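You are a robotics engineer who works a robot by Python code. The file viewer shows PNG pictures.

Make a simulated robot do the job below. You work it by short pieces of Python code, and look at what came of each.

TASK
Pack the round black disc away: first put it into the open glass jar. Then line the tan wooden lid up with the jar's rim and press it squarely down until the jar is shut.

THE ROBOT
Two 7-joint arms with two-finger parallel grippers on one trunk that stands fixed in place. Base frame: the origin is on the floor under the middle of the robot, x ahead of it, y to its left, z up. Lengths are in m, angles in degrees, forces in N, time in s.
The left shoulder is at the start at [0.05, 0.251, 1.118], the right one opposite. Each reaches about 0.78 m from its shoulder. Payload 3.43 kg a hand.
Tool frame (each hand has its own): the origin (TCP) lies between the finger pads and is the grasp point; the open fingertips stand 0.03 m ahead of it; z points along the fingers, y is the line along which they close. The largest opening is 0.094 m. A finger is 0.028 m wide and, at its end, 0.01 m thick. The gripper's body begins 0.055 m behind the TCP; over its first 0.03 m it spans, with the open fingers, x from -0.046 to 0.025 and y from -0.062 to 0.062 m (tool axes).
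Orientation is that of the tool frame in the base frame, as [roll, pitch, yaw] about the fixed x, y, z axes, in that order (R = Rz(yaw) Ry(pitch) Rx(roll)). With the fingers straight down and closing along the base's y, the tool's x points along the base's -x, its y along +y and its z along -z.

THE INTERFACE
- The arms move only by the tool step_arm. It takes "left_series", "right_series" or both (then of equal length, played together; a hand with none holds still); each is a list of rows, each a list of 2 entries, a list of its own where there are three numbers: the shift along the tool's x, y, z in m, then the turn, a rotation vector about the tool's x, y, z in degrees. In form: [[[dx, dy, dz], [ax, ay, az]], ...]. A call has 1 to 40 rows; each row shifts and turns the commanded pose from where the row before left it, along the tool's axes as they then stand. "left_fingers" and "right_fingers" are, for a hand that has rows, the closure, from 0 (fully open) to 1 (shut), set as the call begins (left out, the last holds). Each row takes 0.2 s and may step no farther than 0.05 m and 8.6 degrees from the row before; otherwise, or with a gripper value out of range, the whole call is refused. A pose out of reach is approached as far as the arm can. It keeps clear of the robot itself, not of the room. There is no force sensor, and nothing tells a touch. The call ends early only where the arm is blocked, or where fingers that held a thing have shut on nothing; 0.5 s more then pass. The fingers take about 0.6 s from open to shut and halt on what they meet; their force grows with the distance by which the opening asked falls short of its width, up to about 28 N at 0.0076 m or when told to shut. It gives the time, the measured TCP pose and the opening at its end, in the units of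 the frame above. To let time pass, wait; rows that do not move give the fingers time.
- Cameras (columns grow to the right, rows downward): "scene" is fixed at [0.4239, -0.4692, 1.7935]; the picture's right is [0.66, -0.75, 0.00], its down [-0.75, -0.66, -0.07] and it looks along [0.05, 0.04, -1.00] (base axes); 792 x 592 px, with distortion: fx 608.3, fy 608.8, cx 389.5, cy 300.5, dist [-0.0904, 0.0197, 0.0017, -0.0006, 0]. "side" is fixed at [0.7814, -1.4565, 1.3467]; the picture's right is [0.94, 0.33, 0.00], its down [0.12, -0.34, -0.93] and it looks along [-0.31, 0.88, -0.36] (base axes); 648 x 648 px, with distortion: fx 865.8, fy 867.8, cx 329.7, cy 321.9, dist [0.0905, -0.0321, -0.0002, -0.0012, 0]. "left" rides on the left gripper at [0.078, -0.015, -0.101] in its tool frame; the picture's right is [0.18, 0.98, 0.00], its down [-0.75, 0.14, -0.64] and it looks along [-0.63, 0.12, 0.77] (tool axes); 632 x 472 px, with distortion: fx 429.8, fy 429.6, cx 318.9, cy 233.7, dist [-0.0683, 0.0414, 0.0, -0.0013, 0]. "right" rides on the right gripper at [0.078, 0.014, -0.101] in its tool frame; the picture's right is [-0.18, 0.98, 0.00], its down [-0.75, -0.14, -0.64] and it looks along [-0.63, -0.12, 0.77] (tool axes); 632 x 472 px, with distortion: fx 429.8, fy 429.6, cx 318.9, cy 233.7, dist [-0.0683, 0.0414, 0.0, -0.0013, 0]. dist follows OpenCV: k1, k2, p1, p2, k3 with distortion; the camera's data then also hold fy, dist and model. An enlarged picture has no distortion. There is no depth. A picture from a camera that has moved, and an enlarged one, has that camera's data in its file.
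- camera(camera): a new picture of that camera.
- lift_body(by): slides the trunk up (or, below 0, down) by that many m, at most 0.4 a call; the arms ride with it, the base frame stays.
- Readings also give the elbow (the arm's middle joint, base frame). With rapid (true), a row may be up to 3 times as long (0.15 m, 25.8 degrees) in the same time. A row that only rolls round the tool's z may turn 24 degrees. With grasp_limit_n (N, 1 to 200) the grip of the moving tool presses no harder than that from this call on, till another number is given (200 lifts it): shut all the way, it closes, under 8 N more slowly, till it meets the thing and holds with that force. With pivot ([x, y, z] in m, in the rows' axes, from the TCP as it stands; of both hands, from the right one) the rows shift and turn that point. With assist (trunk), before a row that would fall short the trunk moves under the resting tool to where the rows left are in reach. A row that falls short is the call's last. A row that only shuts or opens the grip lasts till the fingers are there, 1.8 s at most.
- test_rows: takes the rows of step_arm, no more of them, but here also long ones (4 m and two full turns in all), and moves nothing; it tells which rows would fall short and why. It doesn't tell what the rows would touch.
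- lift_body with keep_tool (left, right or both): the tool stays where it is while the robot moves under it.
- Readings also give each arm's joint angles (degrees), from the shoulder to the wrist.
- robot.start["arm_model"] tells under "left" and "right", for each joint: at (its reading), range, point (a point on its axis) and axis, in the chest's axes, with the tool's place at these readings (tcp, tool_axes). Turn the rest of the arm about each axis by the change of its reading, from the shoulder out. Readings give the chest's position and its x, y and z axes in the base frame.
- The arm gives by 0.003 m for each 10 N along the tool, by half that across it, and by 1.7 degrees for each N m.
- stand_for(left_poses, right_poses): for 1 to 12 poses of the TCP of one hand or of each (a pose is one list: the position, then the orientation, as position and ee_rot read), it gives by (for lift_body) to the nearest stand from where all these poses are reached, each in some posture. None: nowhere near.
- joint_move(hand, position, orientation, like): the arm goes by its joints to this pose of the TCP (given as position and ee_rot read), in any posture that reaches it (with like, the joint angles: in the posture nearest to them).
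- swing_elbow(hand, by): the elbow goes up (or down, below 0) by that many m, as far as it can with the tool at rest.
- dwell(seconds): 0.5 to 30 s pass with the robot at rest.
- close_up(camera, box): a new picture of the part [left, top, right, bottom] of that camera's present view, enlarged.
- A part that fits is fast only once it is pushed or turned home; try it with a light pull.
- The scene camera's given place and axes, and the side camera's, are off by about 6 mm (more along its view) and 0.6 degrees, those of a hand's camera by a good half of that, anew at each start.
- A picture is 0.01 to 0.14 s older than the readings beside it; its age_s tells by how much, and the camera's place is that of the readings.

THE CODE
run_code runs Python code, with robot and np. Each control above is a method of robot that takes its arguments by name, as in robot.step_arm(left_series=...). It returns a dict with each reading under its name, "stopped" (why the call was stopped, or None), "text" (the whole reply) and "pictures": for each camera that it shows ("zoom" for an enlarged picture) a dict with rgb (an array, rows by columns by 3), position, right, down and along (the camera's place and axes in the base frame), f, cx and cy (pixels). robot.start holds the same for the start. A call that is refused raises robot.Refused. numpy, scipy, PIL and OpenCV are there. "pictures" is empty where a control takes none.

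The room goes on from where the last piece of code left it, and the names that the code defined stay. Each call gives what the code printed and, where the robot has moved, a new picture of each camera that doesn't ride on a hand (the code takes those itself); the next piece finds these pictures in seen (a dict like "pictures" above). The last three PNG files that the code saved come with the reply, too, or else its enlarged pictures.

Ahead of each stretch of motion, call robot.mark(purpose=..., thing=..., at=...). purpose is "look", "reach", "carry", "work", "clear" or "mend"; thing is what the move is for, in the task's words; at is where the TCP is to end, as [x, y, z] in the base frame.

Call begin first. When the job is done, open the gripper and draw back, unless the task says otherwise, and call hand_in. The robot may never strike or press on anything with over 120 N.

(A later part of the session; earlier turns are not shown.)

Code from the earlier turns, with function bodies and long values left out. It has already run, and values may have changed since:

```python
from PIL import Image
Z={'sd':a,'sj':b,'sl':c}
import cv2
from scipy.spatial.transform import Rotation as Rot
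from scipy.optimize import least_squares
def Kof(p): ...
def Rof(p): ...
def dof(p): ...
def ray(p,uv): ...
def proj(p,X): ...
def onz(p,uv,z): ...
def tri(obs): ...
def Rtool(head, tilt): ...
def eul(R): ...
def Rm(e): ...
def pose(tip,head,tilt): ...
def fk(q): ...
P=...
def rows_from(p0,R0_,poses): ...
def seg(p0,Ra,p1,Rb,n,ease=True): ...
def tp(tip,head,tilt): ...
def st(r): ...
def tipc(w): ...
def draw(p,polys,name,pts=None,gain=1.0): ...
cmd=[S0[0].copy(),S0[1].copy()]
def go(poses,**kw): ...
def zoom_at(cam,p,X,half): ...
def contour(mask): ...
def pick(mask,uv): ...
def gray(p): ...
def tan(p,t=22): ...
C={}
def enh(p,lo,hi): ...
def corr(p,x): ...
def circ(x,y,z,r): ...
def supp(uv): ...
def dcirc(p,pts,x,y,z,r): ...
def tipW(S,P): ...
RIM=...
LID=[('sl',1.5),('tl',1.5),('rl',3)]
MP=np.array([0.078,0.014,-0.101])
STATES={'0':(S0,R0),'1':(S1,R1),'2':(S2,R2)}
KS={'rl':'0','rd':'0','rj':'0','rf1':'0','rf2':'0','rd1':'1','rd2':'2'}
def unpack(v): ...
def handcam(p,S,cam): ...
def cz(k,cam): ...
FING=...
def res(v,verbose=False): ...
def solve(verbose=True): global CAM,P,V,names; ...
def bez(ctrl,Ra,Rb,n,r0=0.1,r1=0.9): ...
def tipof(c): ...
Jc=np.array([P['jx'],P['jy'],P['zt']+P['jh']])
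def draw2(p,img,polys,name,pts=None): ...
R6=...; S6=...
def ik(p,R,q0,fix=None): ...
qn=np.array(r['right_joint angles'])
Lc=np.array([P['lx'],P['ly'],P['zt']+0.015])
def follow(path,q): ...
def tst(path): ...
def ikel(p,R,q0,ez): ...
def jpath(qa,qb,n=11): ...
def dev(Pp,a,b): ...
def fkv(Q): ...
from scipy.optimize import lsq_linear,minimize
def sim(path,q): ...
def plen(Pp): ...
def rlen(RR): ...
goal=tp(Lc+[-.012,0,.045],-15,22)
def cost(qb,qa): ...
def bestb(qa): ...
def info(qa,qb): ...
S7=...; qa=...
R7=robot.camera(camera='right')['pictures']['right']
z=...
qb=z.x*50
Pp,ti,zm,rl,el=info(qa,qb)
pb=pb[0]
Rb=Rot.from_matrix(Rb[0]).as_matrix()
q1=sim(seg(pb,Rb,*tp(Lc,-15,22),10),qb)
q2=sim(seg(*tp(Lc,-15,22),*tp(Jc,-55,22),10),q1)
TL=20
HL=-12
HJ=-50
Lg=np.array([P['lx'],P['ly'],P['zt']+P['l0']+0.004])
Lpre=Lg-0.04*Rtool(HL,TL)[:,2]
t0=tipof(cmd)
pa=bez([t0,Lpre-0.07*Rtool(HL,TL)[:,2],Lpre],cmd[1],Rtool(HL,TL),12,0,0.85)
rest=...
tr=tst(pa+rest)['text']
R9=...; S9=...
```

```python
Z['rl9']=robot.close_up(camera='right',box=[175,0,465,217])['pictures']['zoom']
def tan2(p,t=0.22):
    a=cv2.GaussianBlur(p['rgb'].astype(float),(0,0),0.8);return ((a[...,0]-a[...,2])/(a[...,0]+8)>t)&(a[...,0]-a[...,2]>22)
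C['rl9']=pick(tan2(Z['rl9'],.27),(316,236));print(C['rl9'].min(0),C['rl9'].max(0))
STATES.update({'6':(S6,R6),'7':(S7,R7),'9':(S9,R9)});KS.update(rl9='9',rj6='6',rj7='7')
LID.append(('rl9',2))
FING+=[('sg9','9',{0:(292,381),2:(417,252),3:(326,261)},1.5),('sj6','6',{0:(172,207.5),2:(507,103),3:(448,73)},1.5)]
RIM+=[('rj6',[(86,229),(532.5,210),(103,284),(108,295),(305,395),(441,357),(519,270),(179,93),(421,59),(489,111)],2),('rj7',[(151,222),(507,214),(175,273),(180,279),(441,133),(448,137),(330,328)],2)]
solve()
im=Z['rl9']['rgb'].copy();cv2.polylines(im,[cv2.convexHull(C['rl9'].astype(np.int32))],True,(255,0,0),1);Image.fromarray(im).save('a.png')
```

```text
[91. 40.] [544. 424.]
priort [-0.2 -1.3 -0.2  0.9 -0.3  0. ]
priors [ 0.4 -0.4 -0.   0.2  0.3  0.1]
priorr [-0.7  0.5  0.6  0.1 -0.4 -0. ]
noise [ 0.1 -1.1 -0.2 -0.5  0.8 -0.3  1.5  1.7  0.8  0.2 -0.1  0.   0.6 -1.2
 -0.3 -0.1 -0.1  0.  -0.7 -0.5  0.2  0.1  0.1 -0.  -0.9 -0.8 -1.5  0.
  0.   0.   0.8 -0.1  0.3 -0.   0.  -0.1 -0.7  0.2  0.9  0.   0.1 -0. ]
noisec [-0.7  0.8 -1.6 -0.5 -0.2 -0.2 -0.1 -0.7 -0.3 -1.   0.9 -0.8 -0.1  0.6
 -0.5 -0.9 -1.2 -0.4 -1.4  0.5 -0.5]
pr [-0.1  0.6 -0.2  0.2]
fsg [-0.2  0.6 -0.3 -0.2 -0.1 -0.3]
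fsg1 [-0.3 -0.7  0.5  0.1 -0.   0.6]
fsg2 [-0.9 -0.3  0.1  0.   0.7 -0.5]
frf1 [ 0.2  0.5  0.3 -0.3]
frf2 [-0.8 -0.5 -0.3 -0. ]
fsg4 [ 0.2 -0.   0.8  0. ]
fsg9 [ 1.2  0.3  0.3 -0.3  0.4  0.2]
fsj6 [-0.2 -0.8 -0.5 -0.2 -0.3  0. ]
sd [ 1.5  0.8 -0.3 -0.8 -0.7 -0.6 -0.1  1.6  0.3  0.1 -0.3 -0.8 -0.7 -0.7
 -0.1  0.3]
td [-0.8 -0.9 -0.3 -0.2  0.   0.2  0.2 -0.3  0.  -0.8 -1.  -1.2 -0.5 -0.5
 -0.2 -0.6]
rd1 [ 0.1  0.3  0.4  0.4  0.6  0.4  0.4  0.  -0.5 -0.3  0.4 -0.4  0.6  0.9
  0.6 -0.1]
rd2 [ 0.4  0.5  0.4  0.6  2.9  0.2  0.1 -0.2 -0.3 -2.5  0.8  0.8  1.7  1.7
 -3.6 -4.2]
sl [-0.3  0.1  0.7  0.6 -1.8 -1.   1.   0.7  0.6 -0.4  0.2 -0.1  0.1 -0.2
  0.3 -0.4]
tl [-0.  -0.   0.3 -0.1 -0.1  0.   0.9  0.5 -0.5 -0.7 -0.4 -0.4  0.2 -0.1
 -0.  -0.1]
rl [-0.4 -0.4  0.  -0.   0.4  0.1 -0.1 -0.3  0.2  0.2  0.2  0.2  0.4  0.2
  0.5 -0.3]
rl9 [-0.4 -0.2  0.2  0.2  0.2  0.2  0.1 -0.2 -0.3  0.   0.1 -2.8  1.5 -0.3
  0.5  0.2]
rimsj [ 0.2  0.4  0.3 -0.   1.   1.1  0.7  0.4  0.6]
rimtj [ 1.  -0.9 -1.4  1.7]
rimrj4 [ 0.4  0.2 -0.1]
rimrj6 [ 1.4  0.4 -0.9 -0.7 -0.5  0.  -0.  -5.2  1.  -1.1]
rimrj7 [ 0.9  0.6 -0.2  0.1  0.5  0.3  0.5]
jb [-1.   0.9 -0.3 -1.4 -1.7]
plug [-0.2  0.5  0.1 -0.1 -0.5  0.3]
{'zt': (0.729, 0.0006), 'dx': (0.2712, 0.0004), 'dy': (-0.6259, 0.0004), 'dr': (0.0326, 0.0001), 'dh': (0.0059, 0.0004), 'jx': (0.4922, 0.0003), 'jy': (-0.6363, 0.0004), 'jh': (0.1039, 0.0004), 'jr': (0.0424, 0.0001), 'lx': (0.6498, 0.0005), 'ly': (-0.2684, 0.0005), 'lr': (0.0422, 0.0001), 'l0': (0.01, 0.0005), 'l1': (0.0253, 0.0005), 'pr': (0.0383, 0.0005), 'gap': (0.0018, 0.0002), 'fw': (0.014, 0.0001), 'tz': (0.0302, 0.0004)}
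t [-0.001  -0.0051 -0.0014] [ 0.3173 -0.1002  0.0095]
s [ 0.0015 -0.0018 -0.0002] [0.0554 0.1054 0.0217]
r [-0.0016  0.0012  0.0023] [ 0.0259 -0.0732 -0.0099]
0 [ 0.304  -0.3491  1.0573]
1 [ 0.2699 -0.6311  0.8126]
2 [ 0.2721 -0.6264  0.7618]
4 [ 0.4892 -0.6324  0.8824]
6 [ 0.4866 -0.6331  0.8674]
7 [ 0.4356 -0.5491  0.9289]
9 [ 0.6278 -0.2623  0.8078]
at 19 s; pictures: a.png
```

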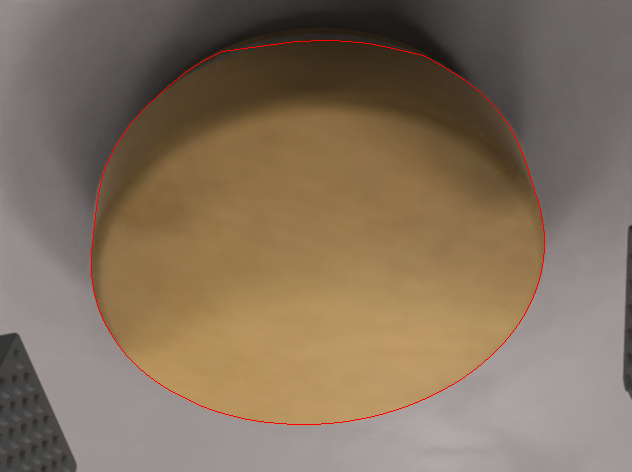

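```python
cmd[0],cmd[1]=CAM['S']['9'][0].copy(),CAM['S']['9'][1].copy()
hd=np.array([np.cos(np.radians(HL)),np.sin(np.radians(HL)),0])
Lg=np.array([P['lx'],P['ly'],P['zt']+P['l0']+0.0032])+0.002*hd
g=tp(Lg,HL,TL)
robot.mark(purpose='reach',thing='tan wooden lid',at=[float(x) for x in g[0]])
r=go(seg(cmd[0],cmd[1],*g,5));S10=st(r)
R10=robot.camera(camera='right')['pictures']['right'];Image.fromarray(R10['rgb']).save('r1.png')
Z['sg10']=robot.close_up(camera='side',box=[445,340,565,460])['pictures']['zoom'];draw(cz('sg10',CAM),[],'a.png',tipW(S10,P),1.3)
print(tipof(S10),S10[1].T@(np.array([P['lx'],P['ly'],0.748])-S10[0]))
```

```text
stopped None t 20.1 pos [ 0.6406 -0.2684  0.77  ] err [-0.0011 -0.0017 -0.0004] rot err [-0.2247 -0.1574  0.3313] w 0.0934
[58.5, 19.2, -53.1, 47.0, -139.2, 69.3, -146.8] [0.3004, -0.3335, 0.9779] [-0.0006, 0.0003, 1.1183]
[ 0.6507 -0.2706  0.7418] [-0.0008  0.0019  0.0237]
at 20 s; pictures: scene, side, r1.png, a.png
```

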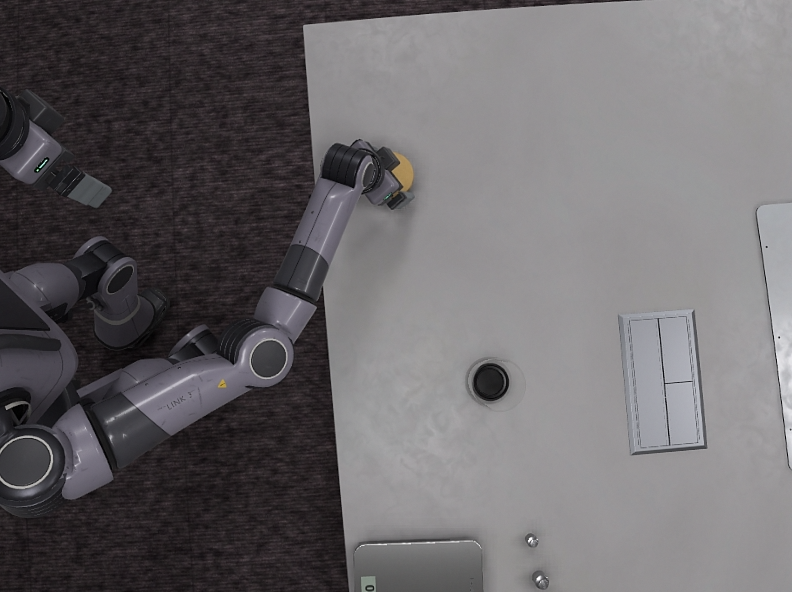

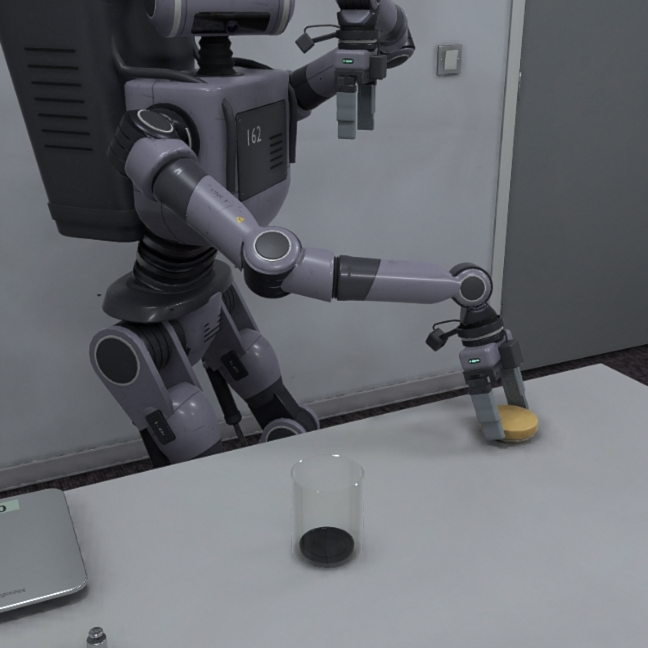

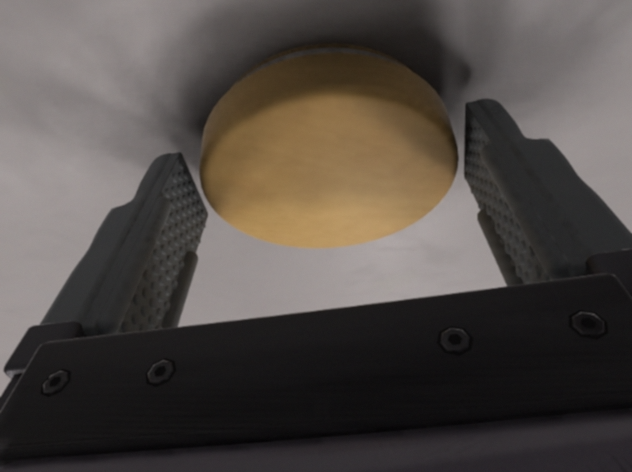

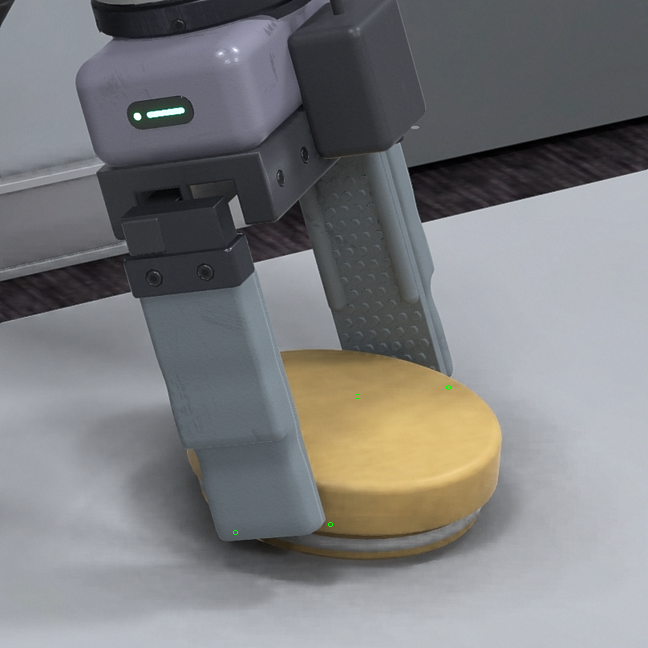

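```python
Z['rl10']=robot.close_up(camera='right',box=[165,25,495,271])['pictures']['zoom']
r=go([(cmd[0].copy(),cmd[1].copy())],right_fingers=1.0,grasp_limit_n=200);S11=st(r)
R11=robot.camera(camera='right')['pictures']['right']
Z['rl11']=robot.close_up(camera='right',box=[165,25,495,271])['pictures']['zoom']
Z['sg11']=robot.close_up(camera='side',box=[445,340,565,460])['pictures']['zoom']
```

```text
stopped None t 21.2 pos [ 0.6406 -0.2682  0.7703] err [-0.0011 -0.0015 -0.0001] rot err [-0.2247 -0.1574  0.3313] w 0.0824
[58.5, 19.2, -53.1, 47.1, -139.2, 69.3, -146.8] [0.3004, -0.3335, 0.9779] [-0.0007, 0.0003, 1.1183]
at 21 s; pictures: scene, side, 105_zoom.png, 108_zoom.png, 109_zoom.png
```

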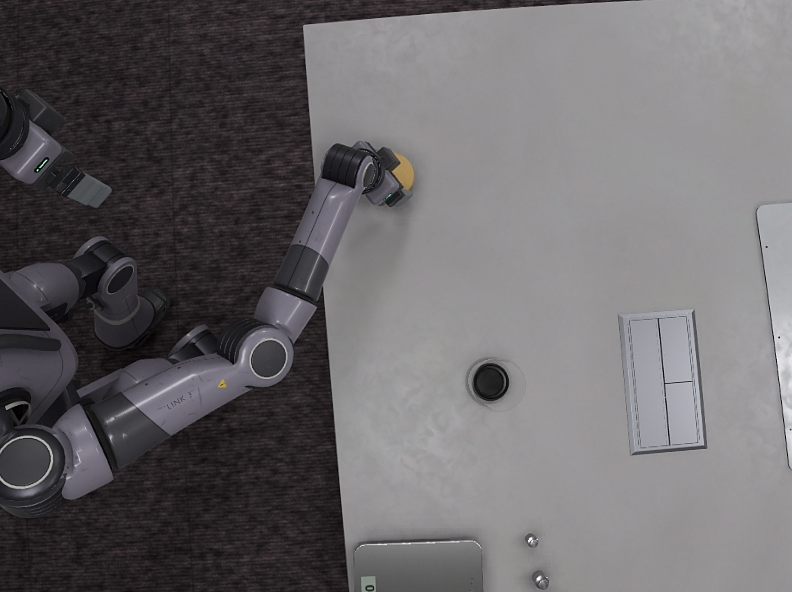

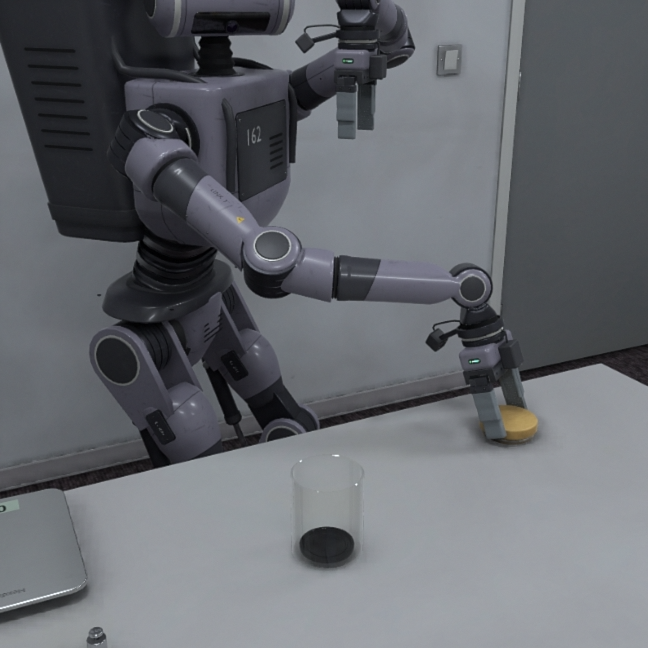

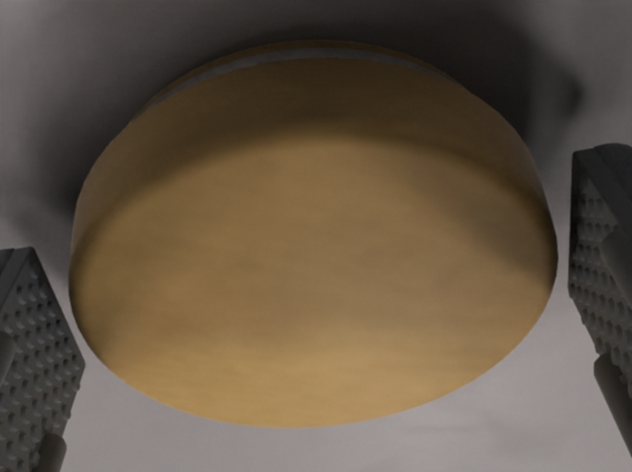

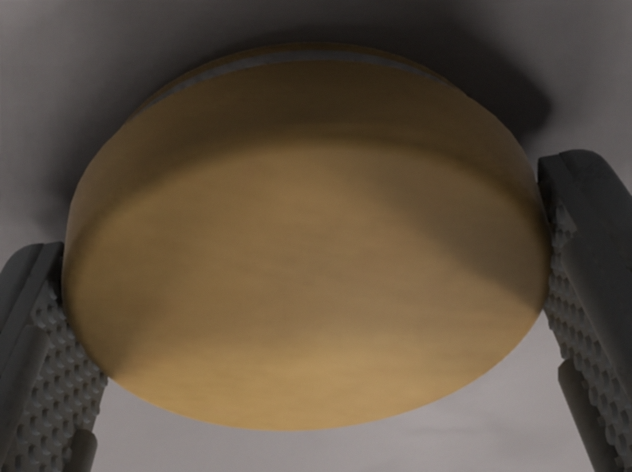

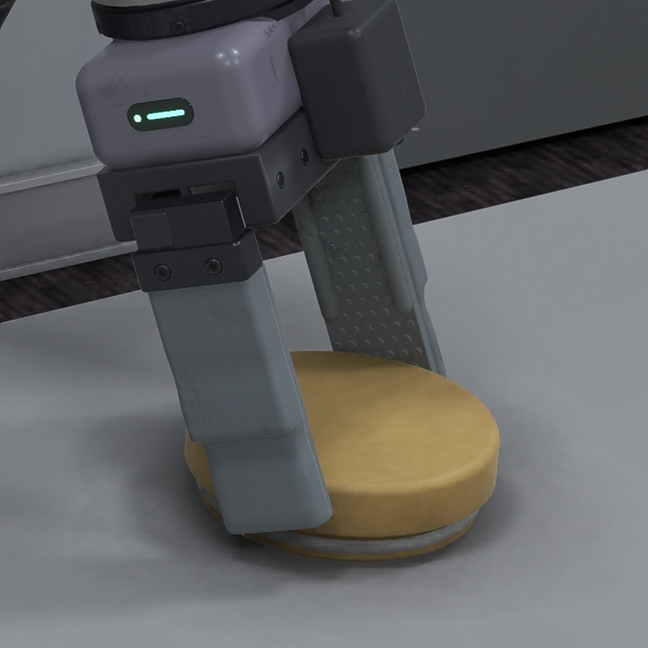

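```python
cmd[0],cmd[1]=S11[0].copy(),S11[1].copy()
t0=tipof(cmd);Jc=np.array([P['jx'],P['jy'],P['zt']+P['jh']])
Rj=Rot.from_euler('z',HJ-HL,degrees=True).as_matrix()@cmd[1]
hj=np.array([np.cos(np.radians(HJ)),np.sin(np.radians(HJ)),0])
end=Jc+0.0015*hj+[0,0,0.025]
pa=bez([t0,t0+[-.015,0,.14],end+[0.015,0.06,.085],end],cmd[1],Rj,18,0.08,0.9)
print(np.array([tipof(c) for c in pa]))
tr=tst(pa+[(pa[-1][0]-[0,0,.04],Rj)])['text'];print(tr)
if 'every row is in reach' in tr:
    robot.mark(purpose='carry',thing='tan wooden lid',at=[float(x) for x in pa[-1][0]-[0,0,.012]])
    r=go(pa);S12=st(r)
    R12=robot.camera(camera='right')['pictures']['right'];Image.fromarray(R12['rgb']).save('r1.png')
    Z['rl12']=robot.close_up(camera='right',box=[165,25,495,271])['pictures']['zoom']
    Z['rj12']=robot.close_up(camera='right',box=[160,0,500,254])['pictures']['zoom']
    Z['sg12']=robot.close_up(camera='side',box=[268,385,388,505])['pictures']['zoom'];Image.fromarray(Z['sg12']['rgb']).save('a.png')
    Z['tg12']=robot.close_up(camera='scene',box=[446,344,546,424])['pictures']['zoom'];Image.fromarray(Z['tg12']['rgb']).save('b.png')
```

```text
[[ 0.6503 -0.2705  0.7457]
 [ 0.6488 -0.2715  0.7563]
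 [ 0.6454 -0.2756  0.773 ]
 [ 0.6393 -0.2854  0.7937]
 [ 0.6302 -0.3025  0.8157]
 [ 0.6185 -0.3264  0.8367]
 [ 0.6048 -0.3561  0.8554]
 [ 0.5898 -0.3898  0.8709]
 [ 0.5742 -0.4261  0.883 ]
 [ 0.5586 -0.4634  0.8914]
 [ 0.5435 -0.5002  0.896 ]
 [ 0.5296 -0.5352  0.8967]
 [ 0.5175 -0.5667  0.8937]
 [ 0.5075 -0.5935  0.8872]
 [ 0.5003 -0.6143  0.8782]
 [ 0.4958 -0.628   0.8683]
 [ 0.4938 -0.6353  0.8607]
 [ 0.4932 -0.6375  0.8579]]
every row is in reach
stopped stopped in row 8 (right hand): the held thing left the tool; the commanded pose is now the measured one t 23.0 pos [ 0.593  -0.3543  0.8845] err [ 0.1064  0.2752 -0.0015] rot err [-0.0286 -0.3557 26.0695] w 0.053
[59.3, 37.9, -46.6, 73.8, -134.8, 89.3, -135.0] [0.2703, -0.4242, 1.0057] [-0.0005, -0.0008, 1.117]
at 23 s; pictures: scene, side, r1.png, a.png, b.png
```

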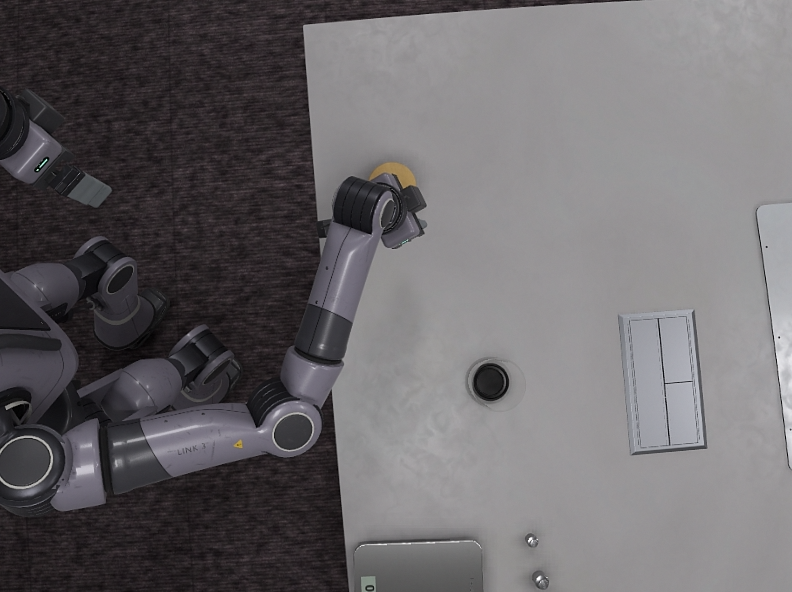

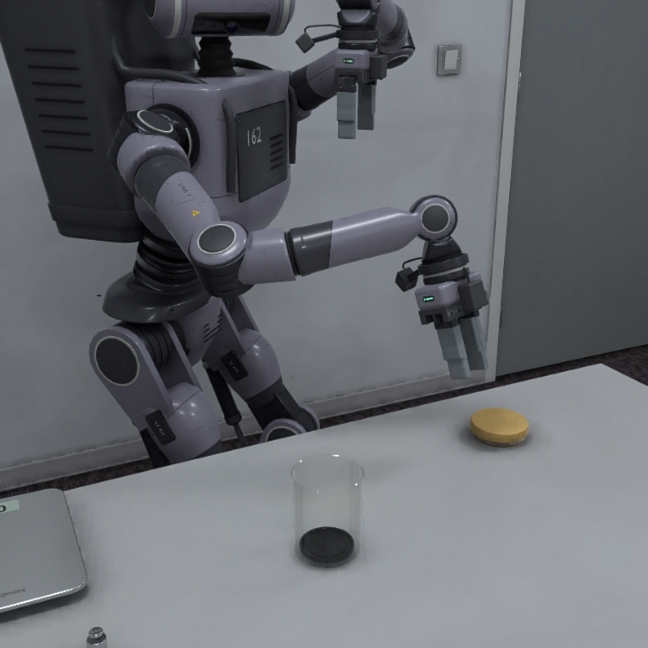

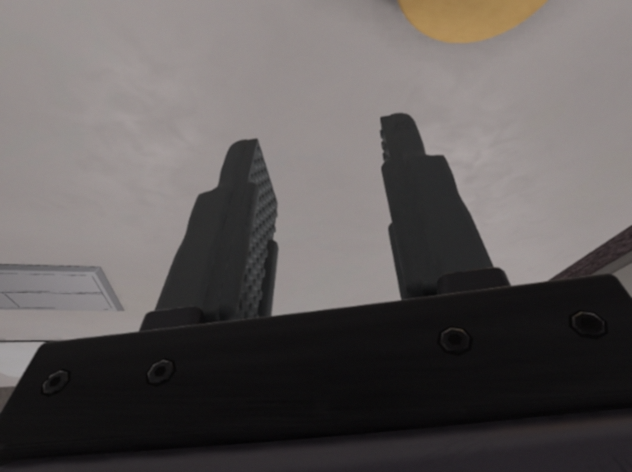

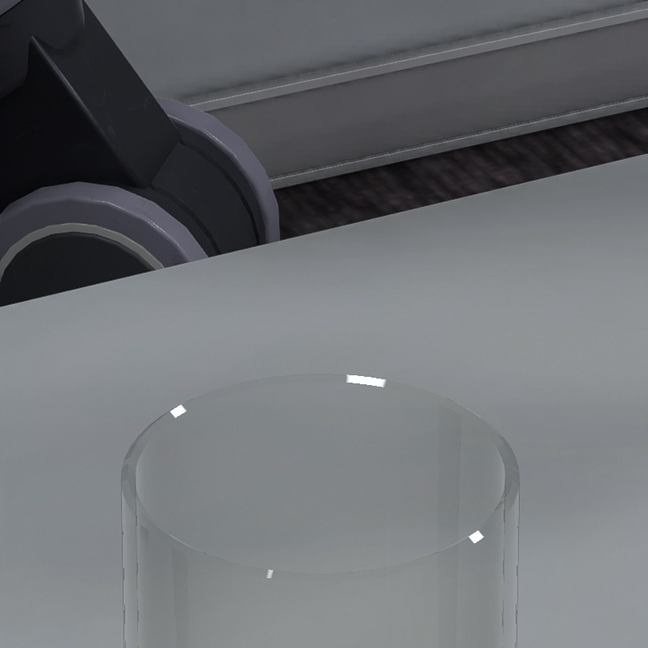

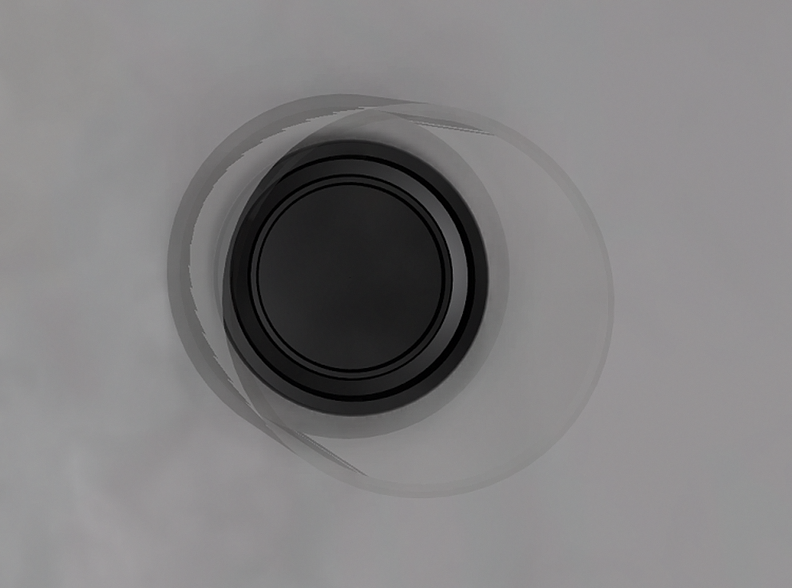

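```python
print(r['text'])
Z['sl2']=robot.close_up(camera='side',box=[450,387,550,467])['pictures']['zoom']
Z['rl12']=robot.close_up(camera='right',box=[380,0,570,142])['pictures']['zoom']
Z['tl2']=robot.close_up(camera='scene',box=[340,135,440,215])['pictures']['zoom']
C['sl2']=pick(tan(Z['sl2'],18),(317,280));print(C['sl2'].min(0),C['sl2'].max(0))
def lidpts(x,y,z0,rv=(0,0)):
    M=np.vstack([circ(0,0,P['l0'],P['lr']),circ(0,0,P['l1']-.002,P['lr']),circ(0,0,P['l1']-.0006,P['lr']-.0006),circ(0,0,P['l1'],P['lr']-.002)])
    return M@Rot.from_rotvec([rv[0],rv[1],0]).as_matrix().T+[x,y,z0]
big=lambda m:max(contour(m),key=len).reshape(-1,2).astype(float)
C['rl12']=big(tan(Z['rl12'],30));C['tl2']=big(tan(Z['tl2'],28))
hc=handcam(Z['rl12'],S12,CAM)
def f(x):
    M=lidpts(x[0],x[1],P['zt'])
    return np.r_[supp(proj(cz('sl2',CAM),M))-supp(C['sl2'])-.3,(supp(proj(cz('tl2',CAM),M))-supp(C['tl2'])-.3)[10:16],0.15*(supp(proj(hc,M))-supp(C['rl12']))[3:7]]
z=least_squares(f,[0.64,-0.28],x_scale=.001,loss='soft_l1');L2=z.x;print(L2,z.fun.round(1))
```

```text
t: 23.0
left_position: [0.3375, -0.0516, 1.1554]
left_ee_rot: [179.9, 0.0, 180.0]
left_grip_width: 0.0939
left_joint angles: [117.0, -1.8, -76.0, 79.7, -64.7, 106.2, -91.5]
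left_elbow: [0.3119, 0.225, 1.2547]
right_position: [0.593, -0.3543, 0.8845]
right_ee_rot: [180.0, 20.5, 156.4]
right_grip_width: 0.053
right_joint angles: [59.3, 37.9, -46.6, 73.8, -134.8, 89.3, -135.0]
right_elbow: [0.2703, -0.4242, 1.0057]
right joints allow a turn about the tool's z of: [320.0, -40.0]
trunk travel left (down, up): [-0.333, 0.099]
chest position: [-0.0005, -0.0008, 1.117]
chest axes: [[1.0, 0.0002, 0.0004], [-0.0002, 1.0, 0.0003], [-0.0004, -0.0003, 1.0]]
stopped in row 8 (right hand): the held thing left the tool; the commanded pose is now the measured one
[130. 199.] [509. 430.]
[ 0.6381 -0.284 ] [-0.7  0.3  0.8  0.8 -2.5 -1.5  1.4  1.2  0.6 -0.3  0.3  0.  -0.4 -0.1
  1.1 -0.4  0.3 -0.1  0.2  0.3  0.5 -0.1  0.4  0.4  0.2  0. ]
at 23 s; pictures: 119_zoom.png, 120_zoom.png, 121_zoom.png
```

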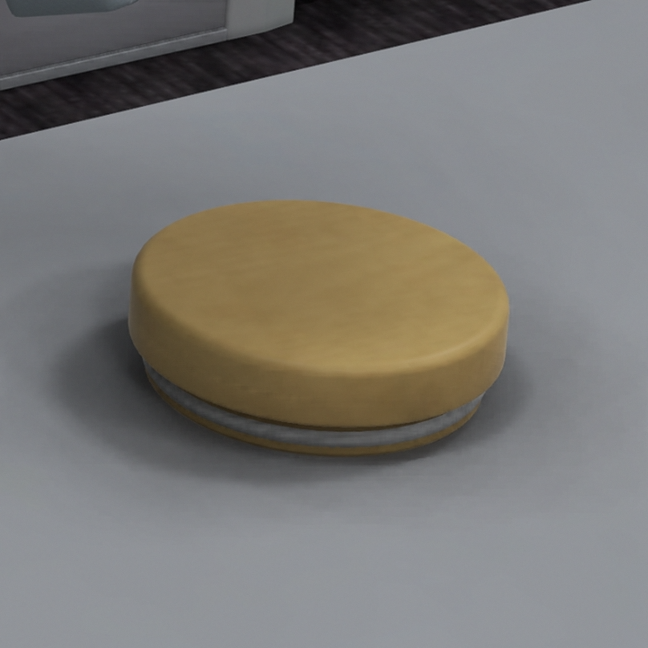

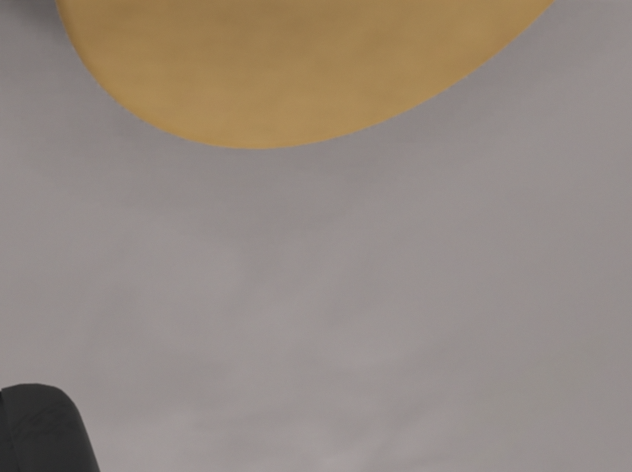

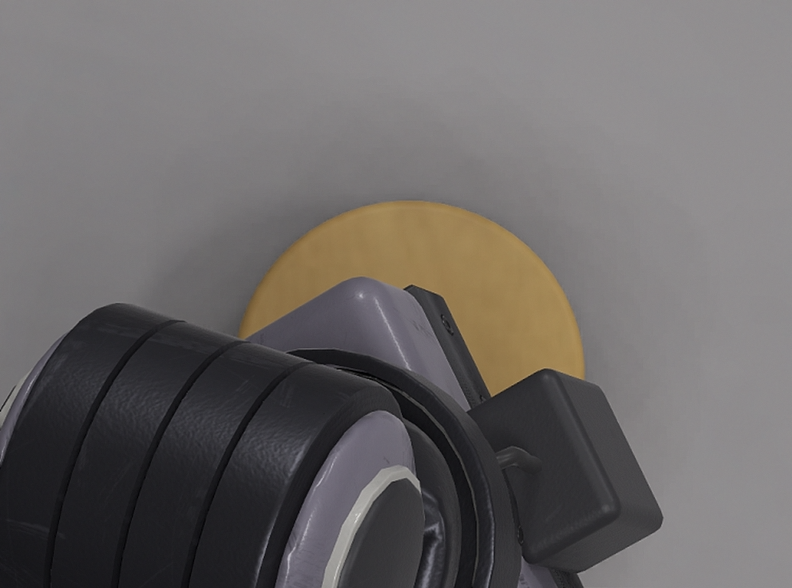

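```python
cmd[0],cmd[1]=S12[0].copy(),S12[1].copy()
TL=17;HL=-16
hd=np.array([np.cos(np.radians(HL)),np.sin(np.radians(HL)),0])
Lg=np.array([L2[0],L2[1],P['zt']+P['l0']+0.001])+0.002*hd
Lpre=Lg+[-0.004,0,0.028]
t0=tipof(cmd)
pa=bez([t0,Lpre+[-0.005,0,0.045],Lpre],cmd[1],Rtool(HL,TL),7,0,0.8)
tr=tst(pa+[tp(Lg,HL,TL)])['text'];print(tr)
if 'every row is in reach' in tr:
    robot.mark(purpose='mend',thing='tan wooden lid',at=[float(x) for x in tp(Lg,HL,TL)[0]])
    r=go(pa,right_fingers=0.0);S13=st(r)
    R13=robot.camera(camera='right')['pictures']['right']
    Z['rl13']=robot.close_up(camera='right',box=[165,0,495,246])['pictures']['zoom']
    C['rl13']=pick(tan2(Z['rl13'],.27),(316,236))
    Z['sg13']=robot.close_up(camera='side',box=[435,340,555,460])['pictures']['zoom'];draw(cz('sg13',CAM),[],'a.png',tipW(S13,P),1.3)
    hc=handcam(Z['rl13'],S13,CAM)
    z=least_squares(lambda x:supp(proj(hc,lidpts(*x)))-supp(C['rl13'])-.3,[0.64,-0.28,.729],x_scale=.001,loss='soft_l1');print(z.x,z.fun.round(1));L13=z.x
    draw(hc,[lidpts(*z.x)],'b.png');print(R13['position']-S13[1]@MP,proj(cz('sg13',CAM),tipW(S13,P)))
```

```text
every row is in reach
stopped None t 25.0 pos [ 0.6296 -0.2818  0.7954] err [ 0.002   0.0003 -0.0013] rot err [-0.1566  0.1486  0.1417] w 0.0942
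[60.4, 22.4, -53.5, 51.2, -136.1, 76.4, -142.9] [0.3012, -0.3505, 0.989] [-0.0002, -0.0006, 1.117]
[ 0.6389 -0.2833  0.7275] [-1.1 -1.1 -0.  -0.1  0.7  0.3  0.7 -0.4 -0.  -0.1 -0.3 -2.1  2.5  0.6
 -0.   0.8]
[ 0.63   -0.2822  0.7948] [[320.7578 458.1624]
 [226.6471 458.4145]
 [469.1246 328.3221]
 [378.279  330.2478]]
at 25 s; pictures: scene, side, a.png, b.png
```

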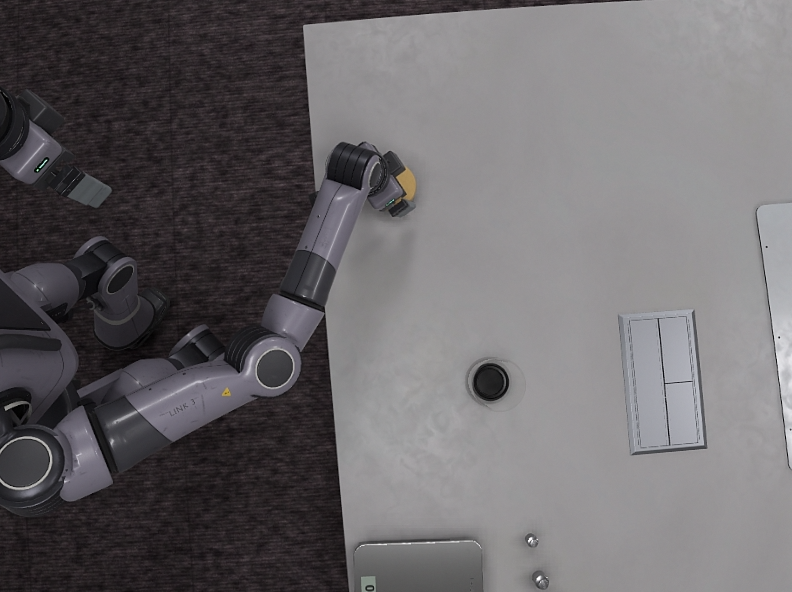

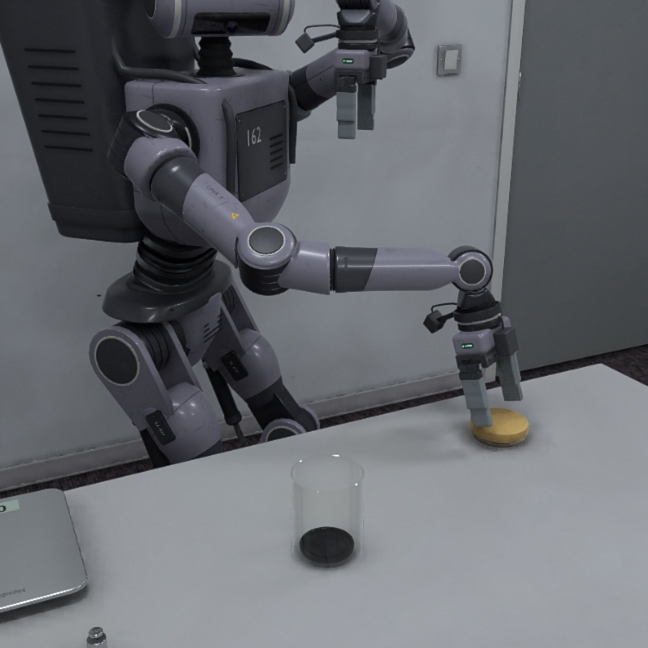

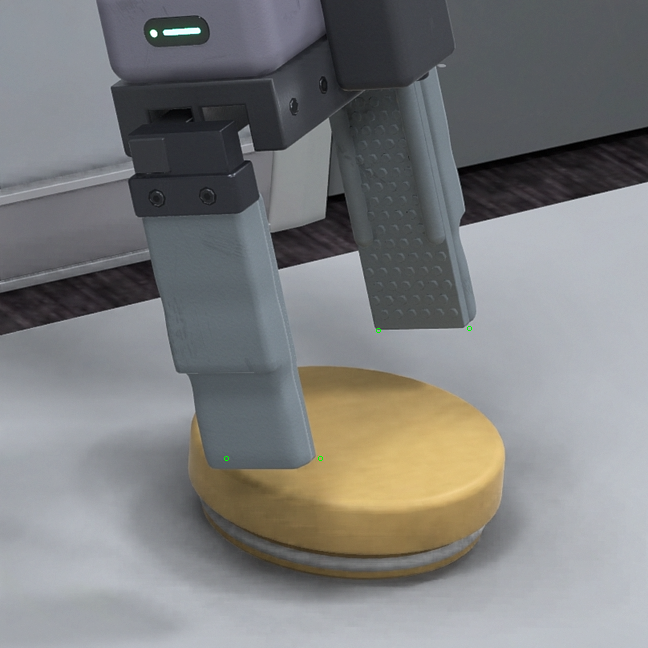

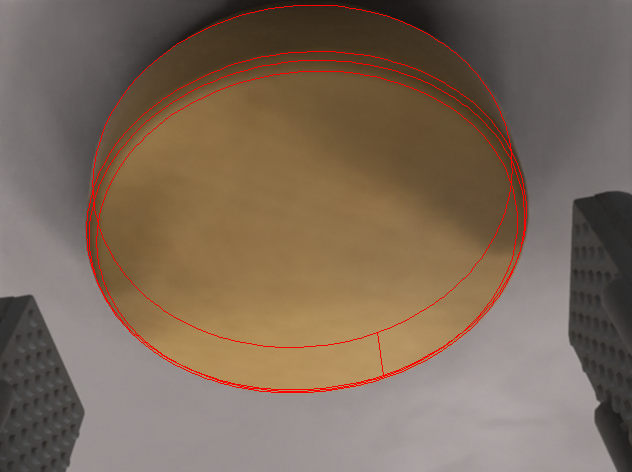

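```python
cmd[0],cmd[1]=S13[0].copy(),S13[1].copy()
Lg=L13+[0,0.0006,P['l0']+0.0012]+0.002*hd
g=tp(Lg,HL,TL)
robot.mark(purpose='mend',thing='tan wooden lid',at=[float(x) for x in g[0]])
r=go(seg(cmd[0],cmd[1],*g,4));S14=st(r)
def inhand(S,key,free=False):
    Z[key]=robot.close_up(camera='right',box=[165,25,495,271])['pictures']['zoom']
    C[key]=pick(tan2(Z[key],.27),(316,260));hc=handcam(Z[key],S,CAM);t=tipof(S)
    w=np.ones(16);w[10:15]=.3
    z=least_squares(lambda x:w*(supp(proj(hc,lidpts(*x)))-supp(C[key])-.3),t-[0,0,.011],x_scale=.001,loss='soft_l1')
    print('lid base - tip',z.x-t,'in tool',S[1].T@(z.x+[0,0,.0175]-S[0]),z.fun.round(1),supp(C[key]).round(0));return z.x
x=inhand(S14,'rl14');e=S14[1].T@(x+[0,0,.0175]-S14[0])
if abs(e[0])<.003 and abs(e[1])<.003 and r['stopped'] is None:
    r=go([g],right_fingers=1.0,grasp_limit_n=20);S15=st(r)
    x=inhand(S15,'rl15')
    Z['sg15']=robot.close_up(camera='side',box=[435,340,555,460])['pictures']['zoom']
```

```text
stopped None t 26.1 pos [ 0.6308 -0.2809  0.7671] err [-0.0016 -0.0001 -0.0002] rot err [ 0.3116 -0.2984 -0.1824] w 0.0942
[59.1, 20.7, -54.3, 46.9, -136.3, 71.8, -143.6] [0.3014, -0.3424, 0.9822] [-0.0002, -0.0006, 1.117]
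lid base - tip [-0.0008 -0.0004 -0.0115] in tool [-0.0011 -0.0005  0.0241] [ 0.8 -2.1 -0.8 -0.7  0.1  0.4  0.9  0.8 -0.3 -1.3 -0.3 -0.1  0.5 -0.9
 -0.3  3.1] [ 550.  621.  615.  547.  443.  326.  198.   65.  -58. -139. -171. -146.
  -56.   97.  266.  418.]
stopped None t 27.3 pos [ 0.6308 -0.2807  0.7671] err [-0.0016  0.0001 -0.0002] rot err [ 0.3116 -0.2984 -0.1824] w 0.0826
[59.1, 20.7, -54.3, 47.0, -136.3, 71.8, -143.6] [0.3014, -0.3424, 0.9822] [-0.0002, -0.0006, 1.117]
lid base - tip [-0.0004 -0.0001 -0.0103] in tool [-0.0017 -0.0002  0.023 ] [ 2.5 -1.1 -1.1 -0.8  0.3  0.2  0.1  0.8 -0.2 -0.1  0.1 -2.5 -2.6 -0.2
  0.   0.9] [ 552.  626.  622.  553.  448.  330.  202.   65.  -60. -145. -178. -145.
  -52.   90.  263.  421.]
at 27 s; pictures: scene, side, 129_zoom.png, 131_zoom.png, 132_zoom.png
```

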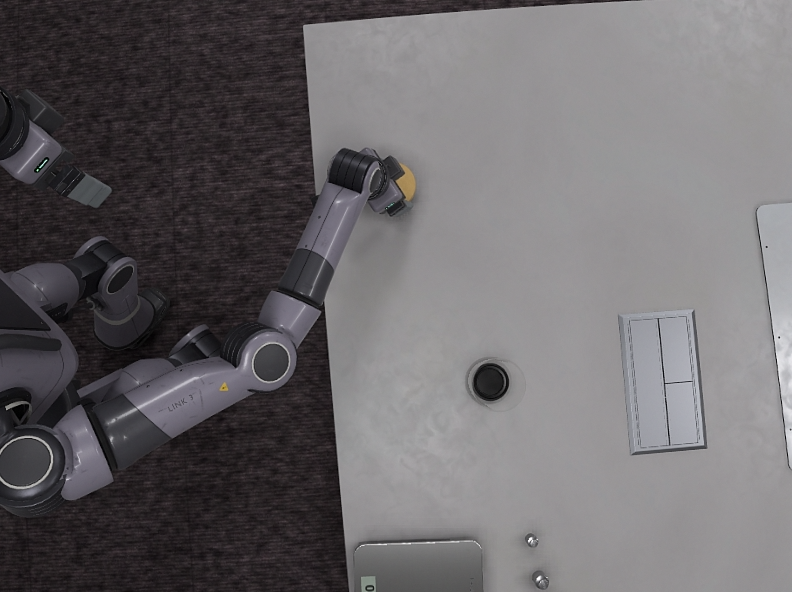

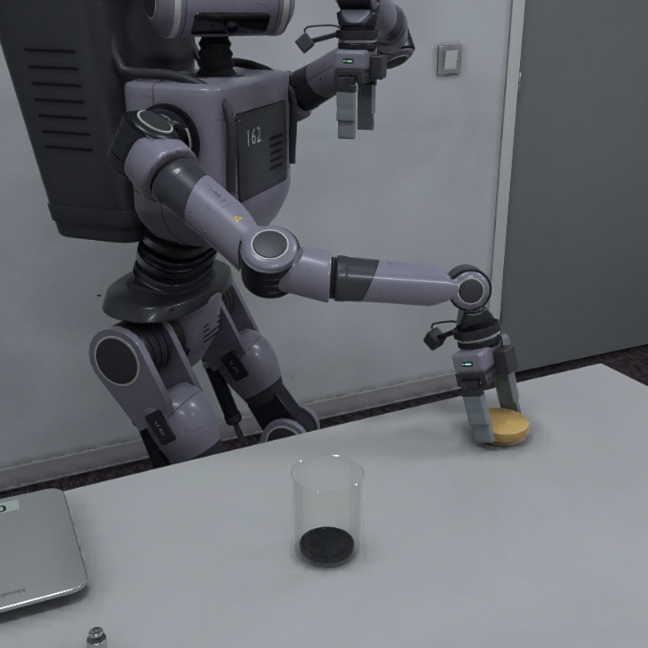

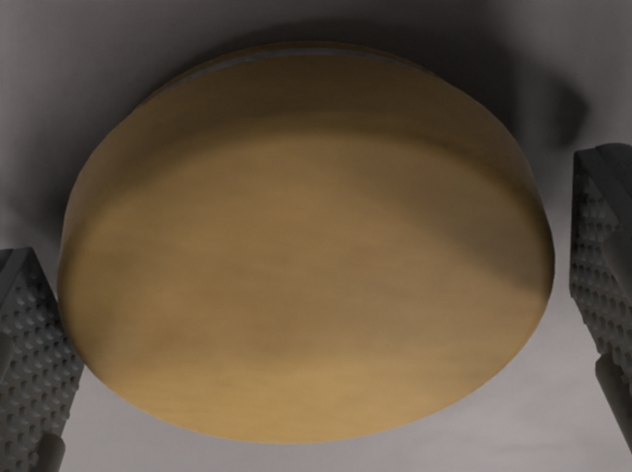

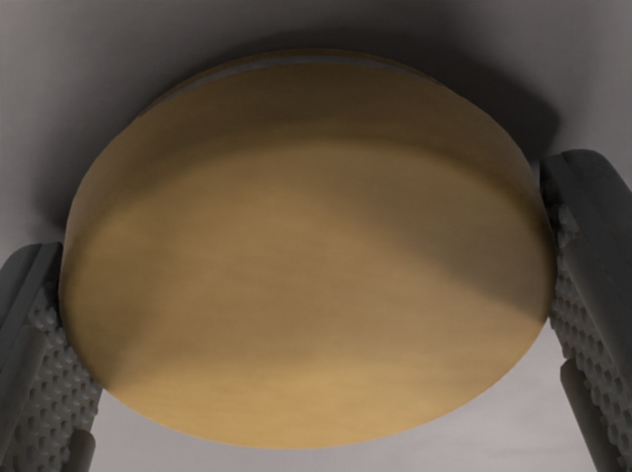

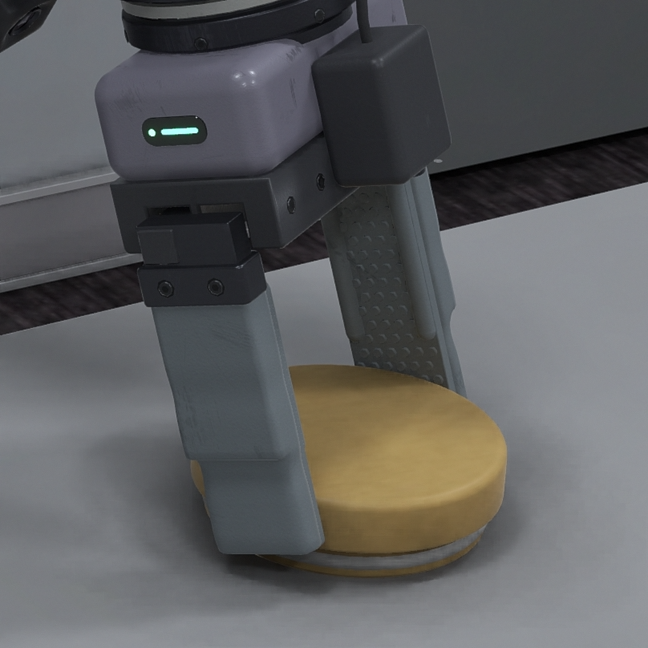

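```python
cmd[0],cmd[1]=S15[0].copy(),S15[1].copy()
robot.mark(purpose='carry',thing='tan wooden lid',at=[float(x) for x in tp(Jc+[0,0,.011],-48,17)[0]])
r=go(seg(cmd[0],cmd[1],cmd[0]+[-.001,-.001,.02],cmd[1],4));S16=st(r)
x=inhand(S16,'rl16')
Z['sg16']=robot.close_up(camera='side',box=[435,340,555,460])['pictures']['zoom']
x=inhand(S16,'rl16b')
```

```text
stopped None t 28.5 pos [ 0.6307 -0.2829  0.7864] err [ 0.0009 -0.0012 -0.0007] rot err [ 0.  0. -0.] w 0.0826
[59.1, 21.7, -51.7, 50.3, -137.5, 75.3, -143.5] [0.2984, -0.3461, 0.9823] [-0.0002, -0.0005, 1.1174]
lid base - tip [-0.0005 -0.     -0.0103] in tool [-0.0017 -0.0001  0.023 ] [ 4.1 -0.7 -0.2 -0.8  0.1 -0.1  0.4  0.3 -0.6  0.6  0.3 -2.8 -3.  -1.4
  0.3  0.2] [ 551.  626.  621.  553.  448.  330.  201.   65.  -60. -146. -179. -143.
  -50.   95.  263.  423.]
lid base - tip [-0.0005 -0.     -0.0103] in tool [-0.0017 -0.0001  0.023 ] [ 4.2 -0.5 -0.8 -0.7  0.1 -0.1  0.4  0.5 -0.7  0.3  0.2 -2.8 -3.  -1.4
  0.2  0.4] [ 551.  625.  622.  553.  448.  330.  201.   65.  -60. -145. -179. -143.
  -50.   95.  263.  423.]
at 29 s; pictures: scene, side, 135_zoom.png, 136_zoom.png, 137_zoom.png
```

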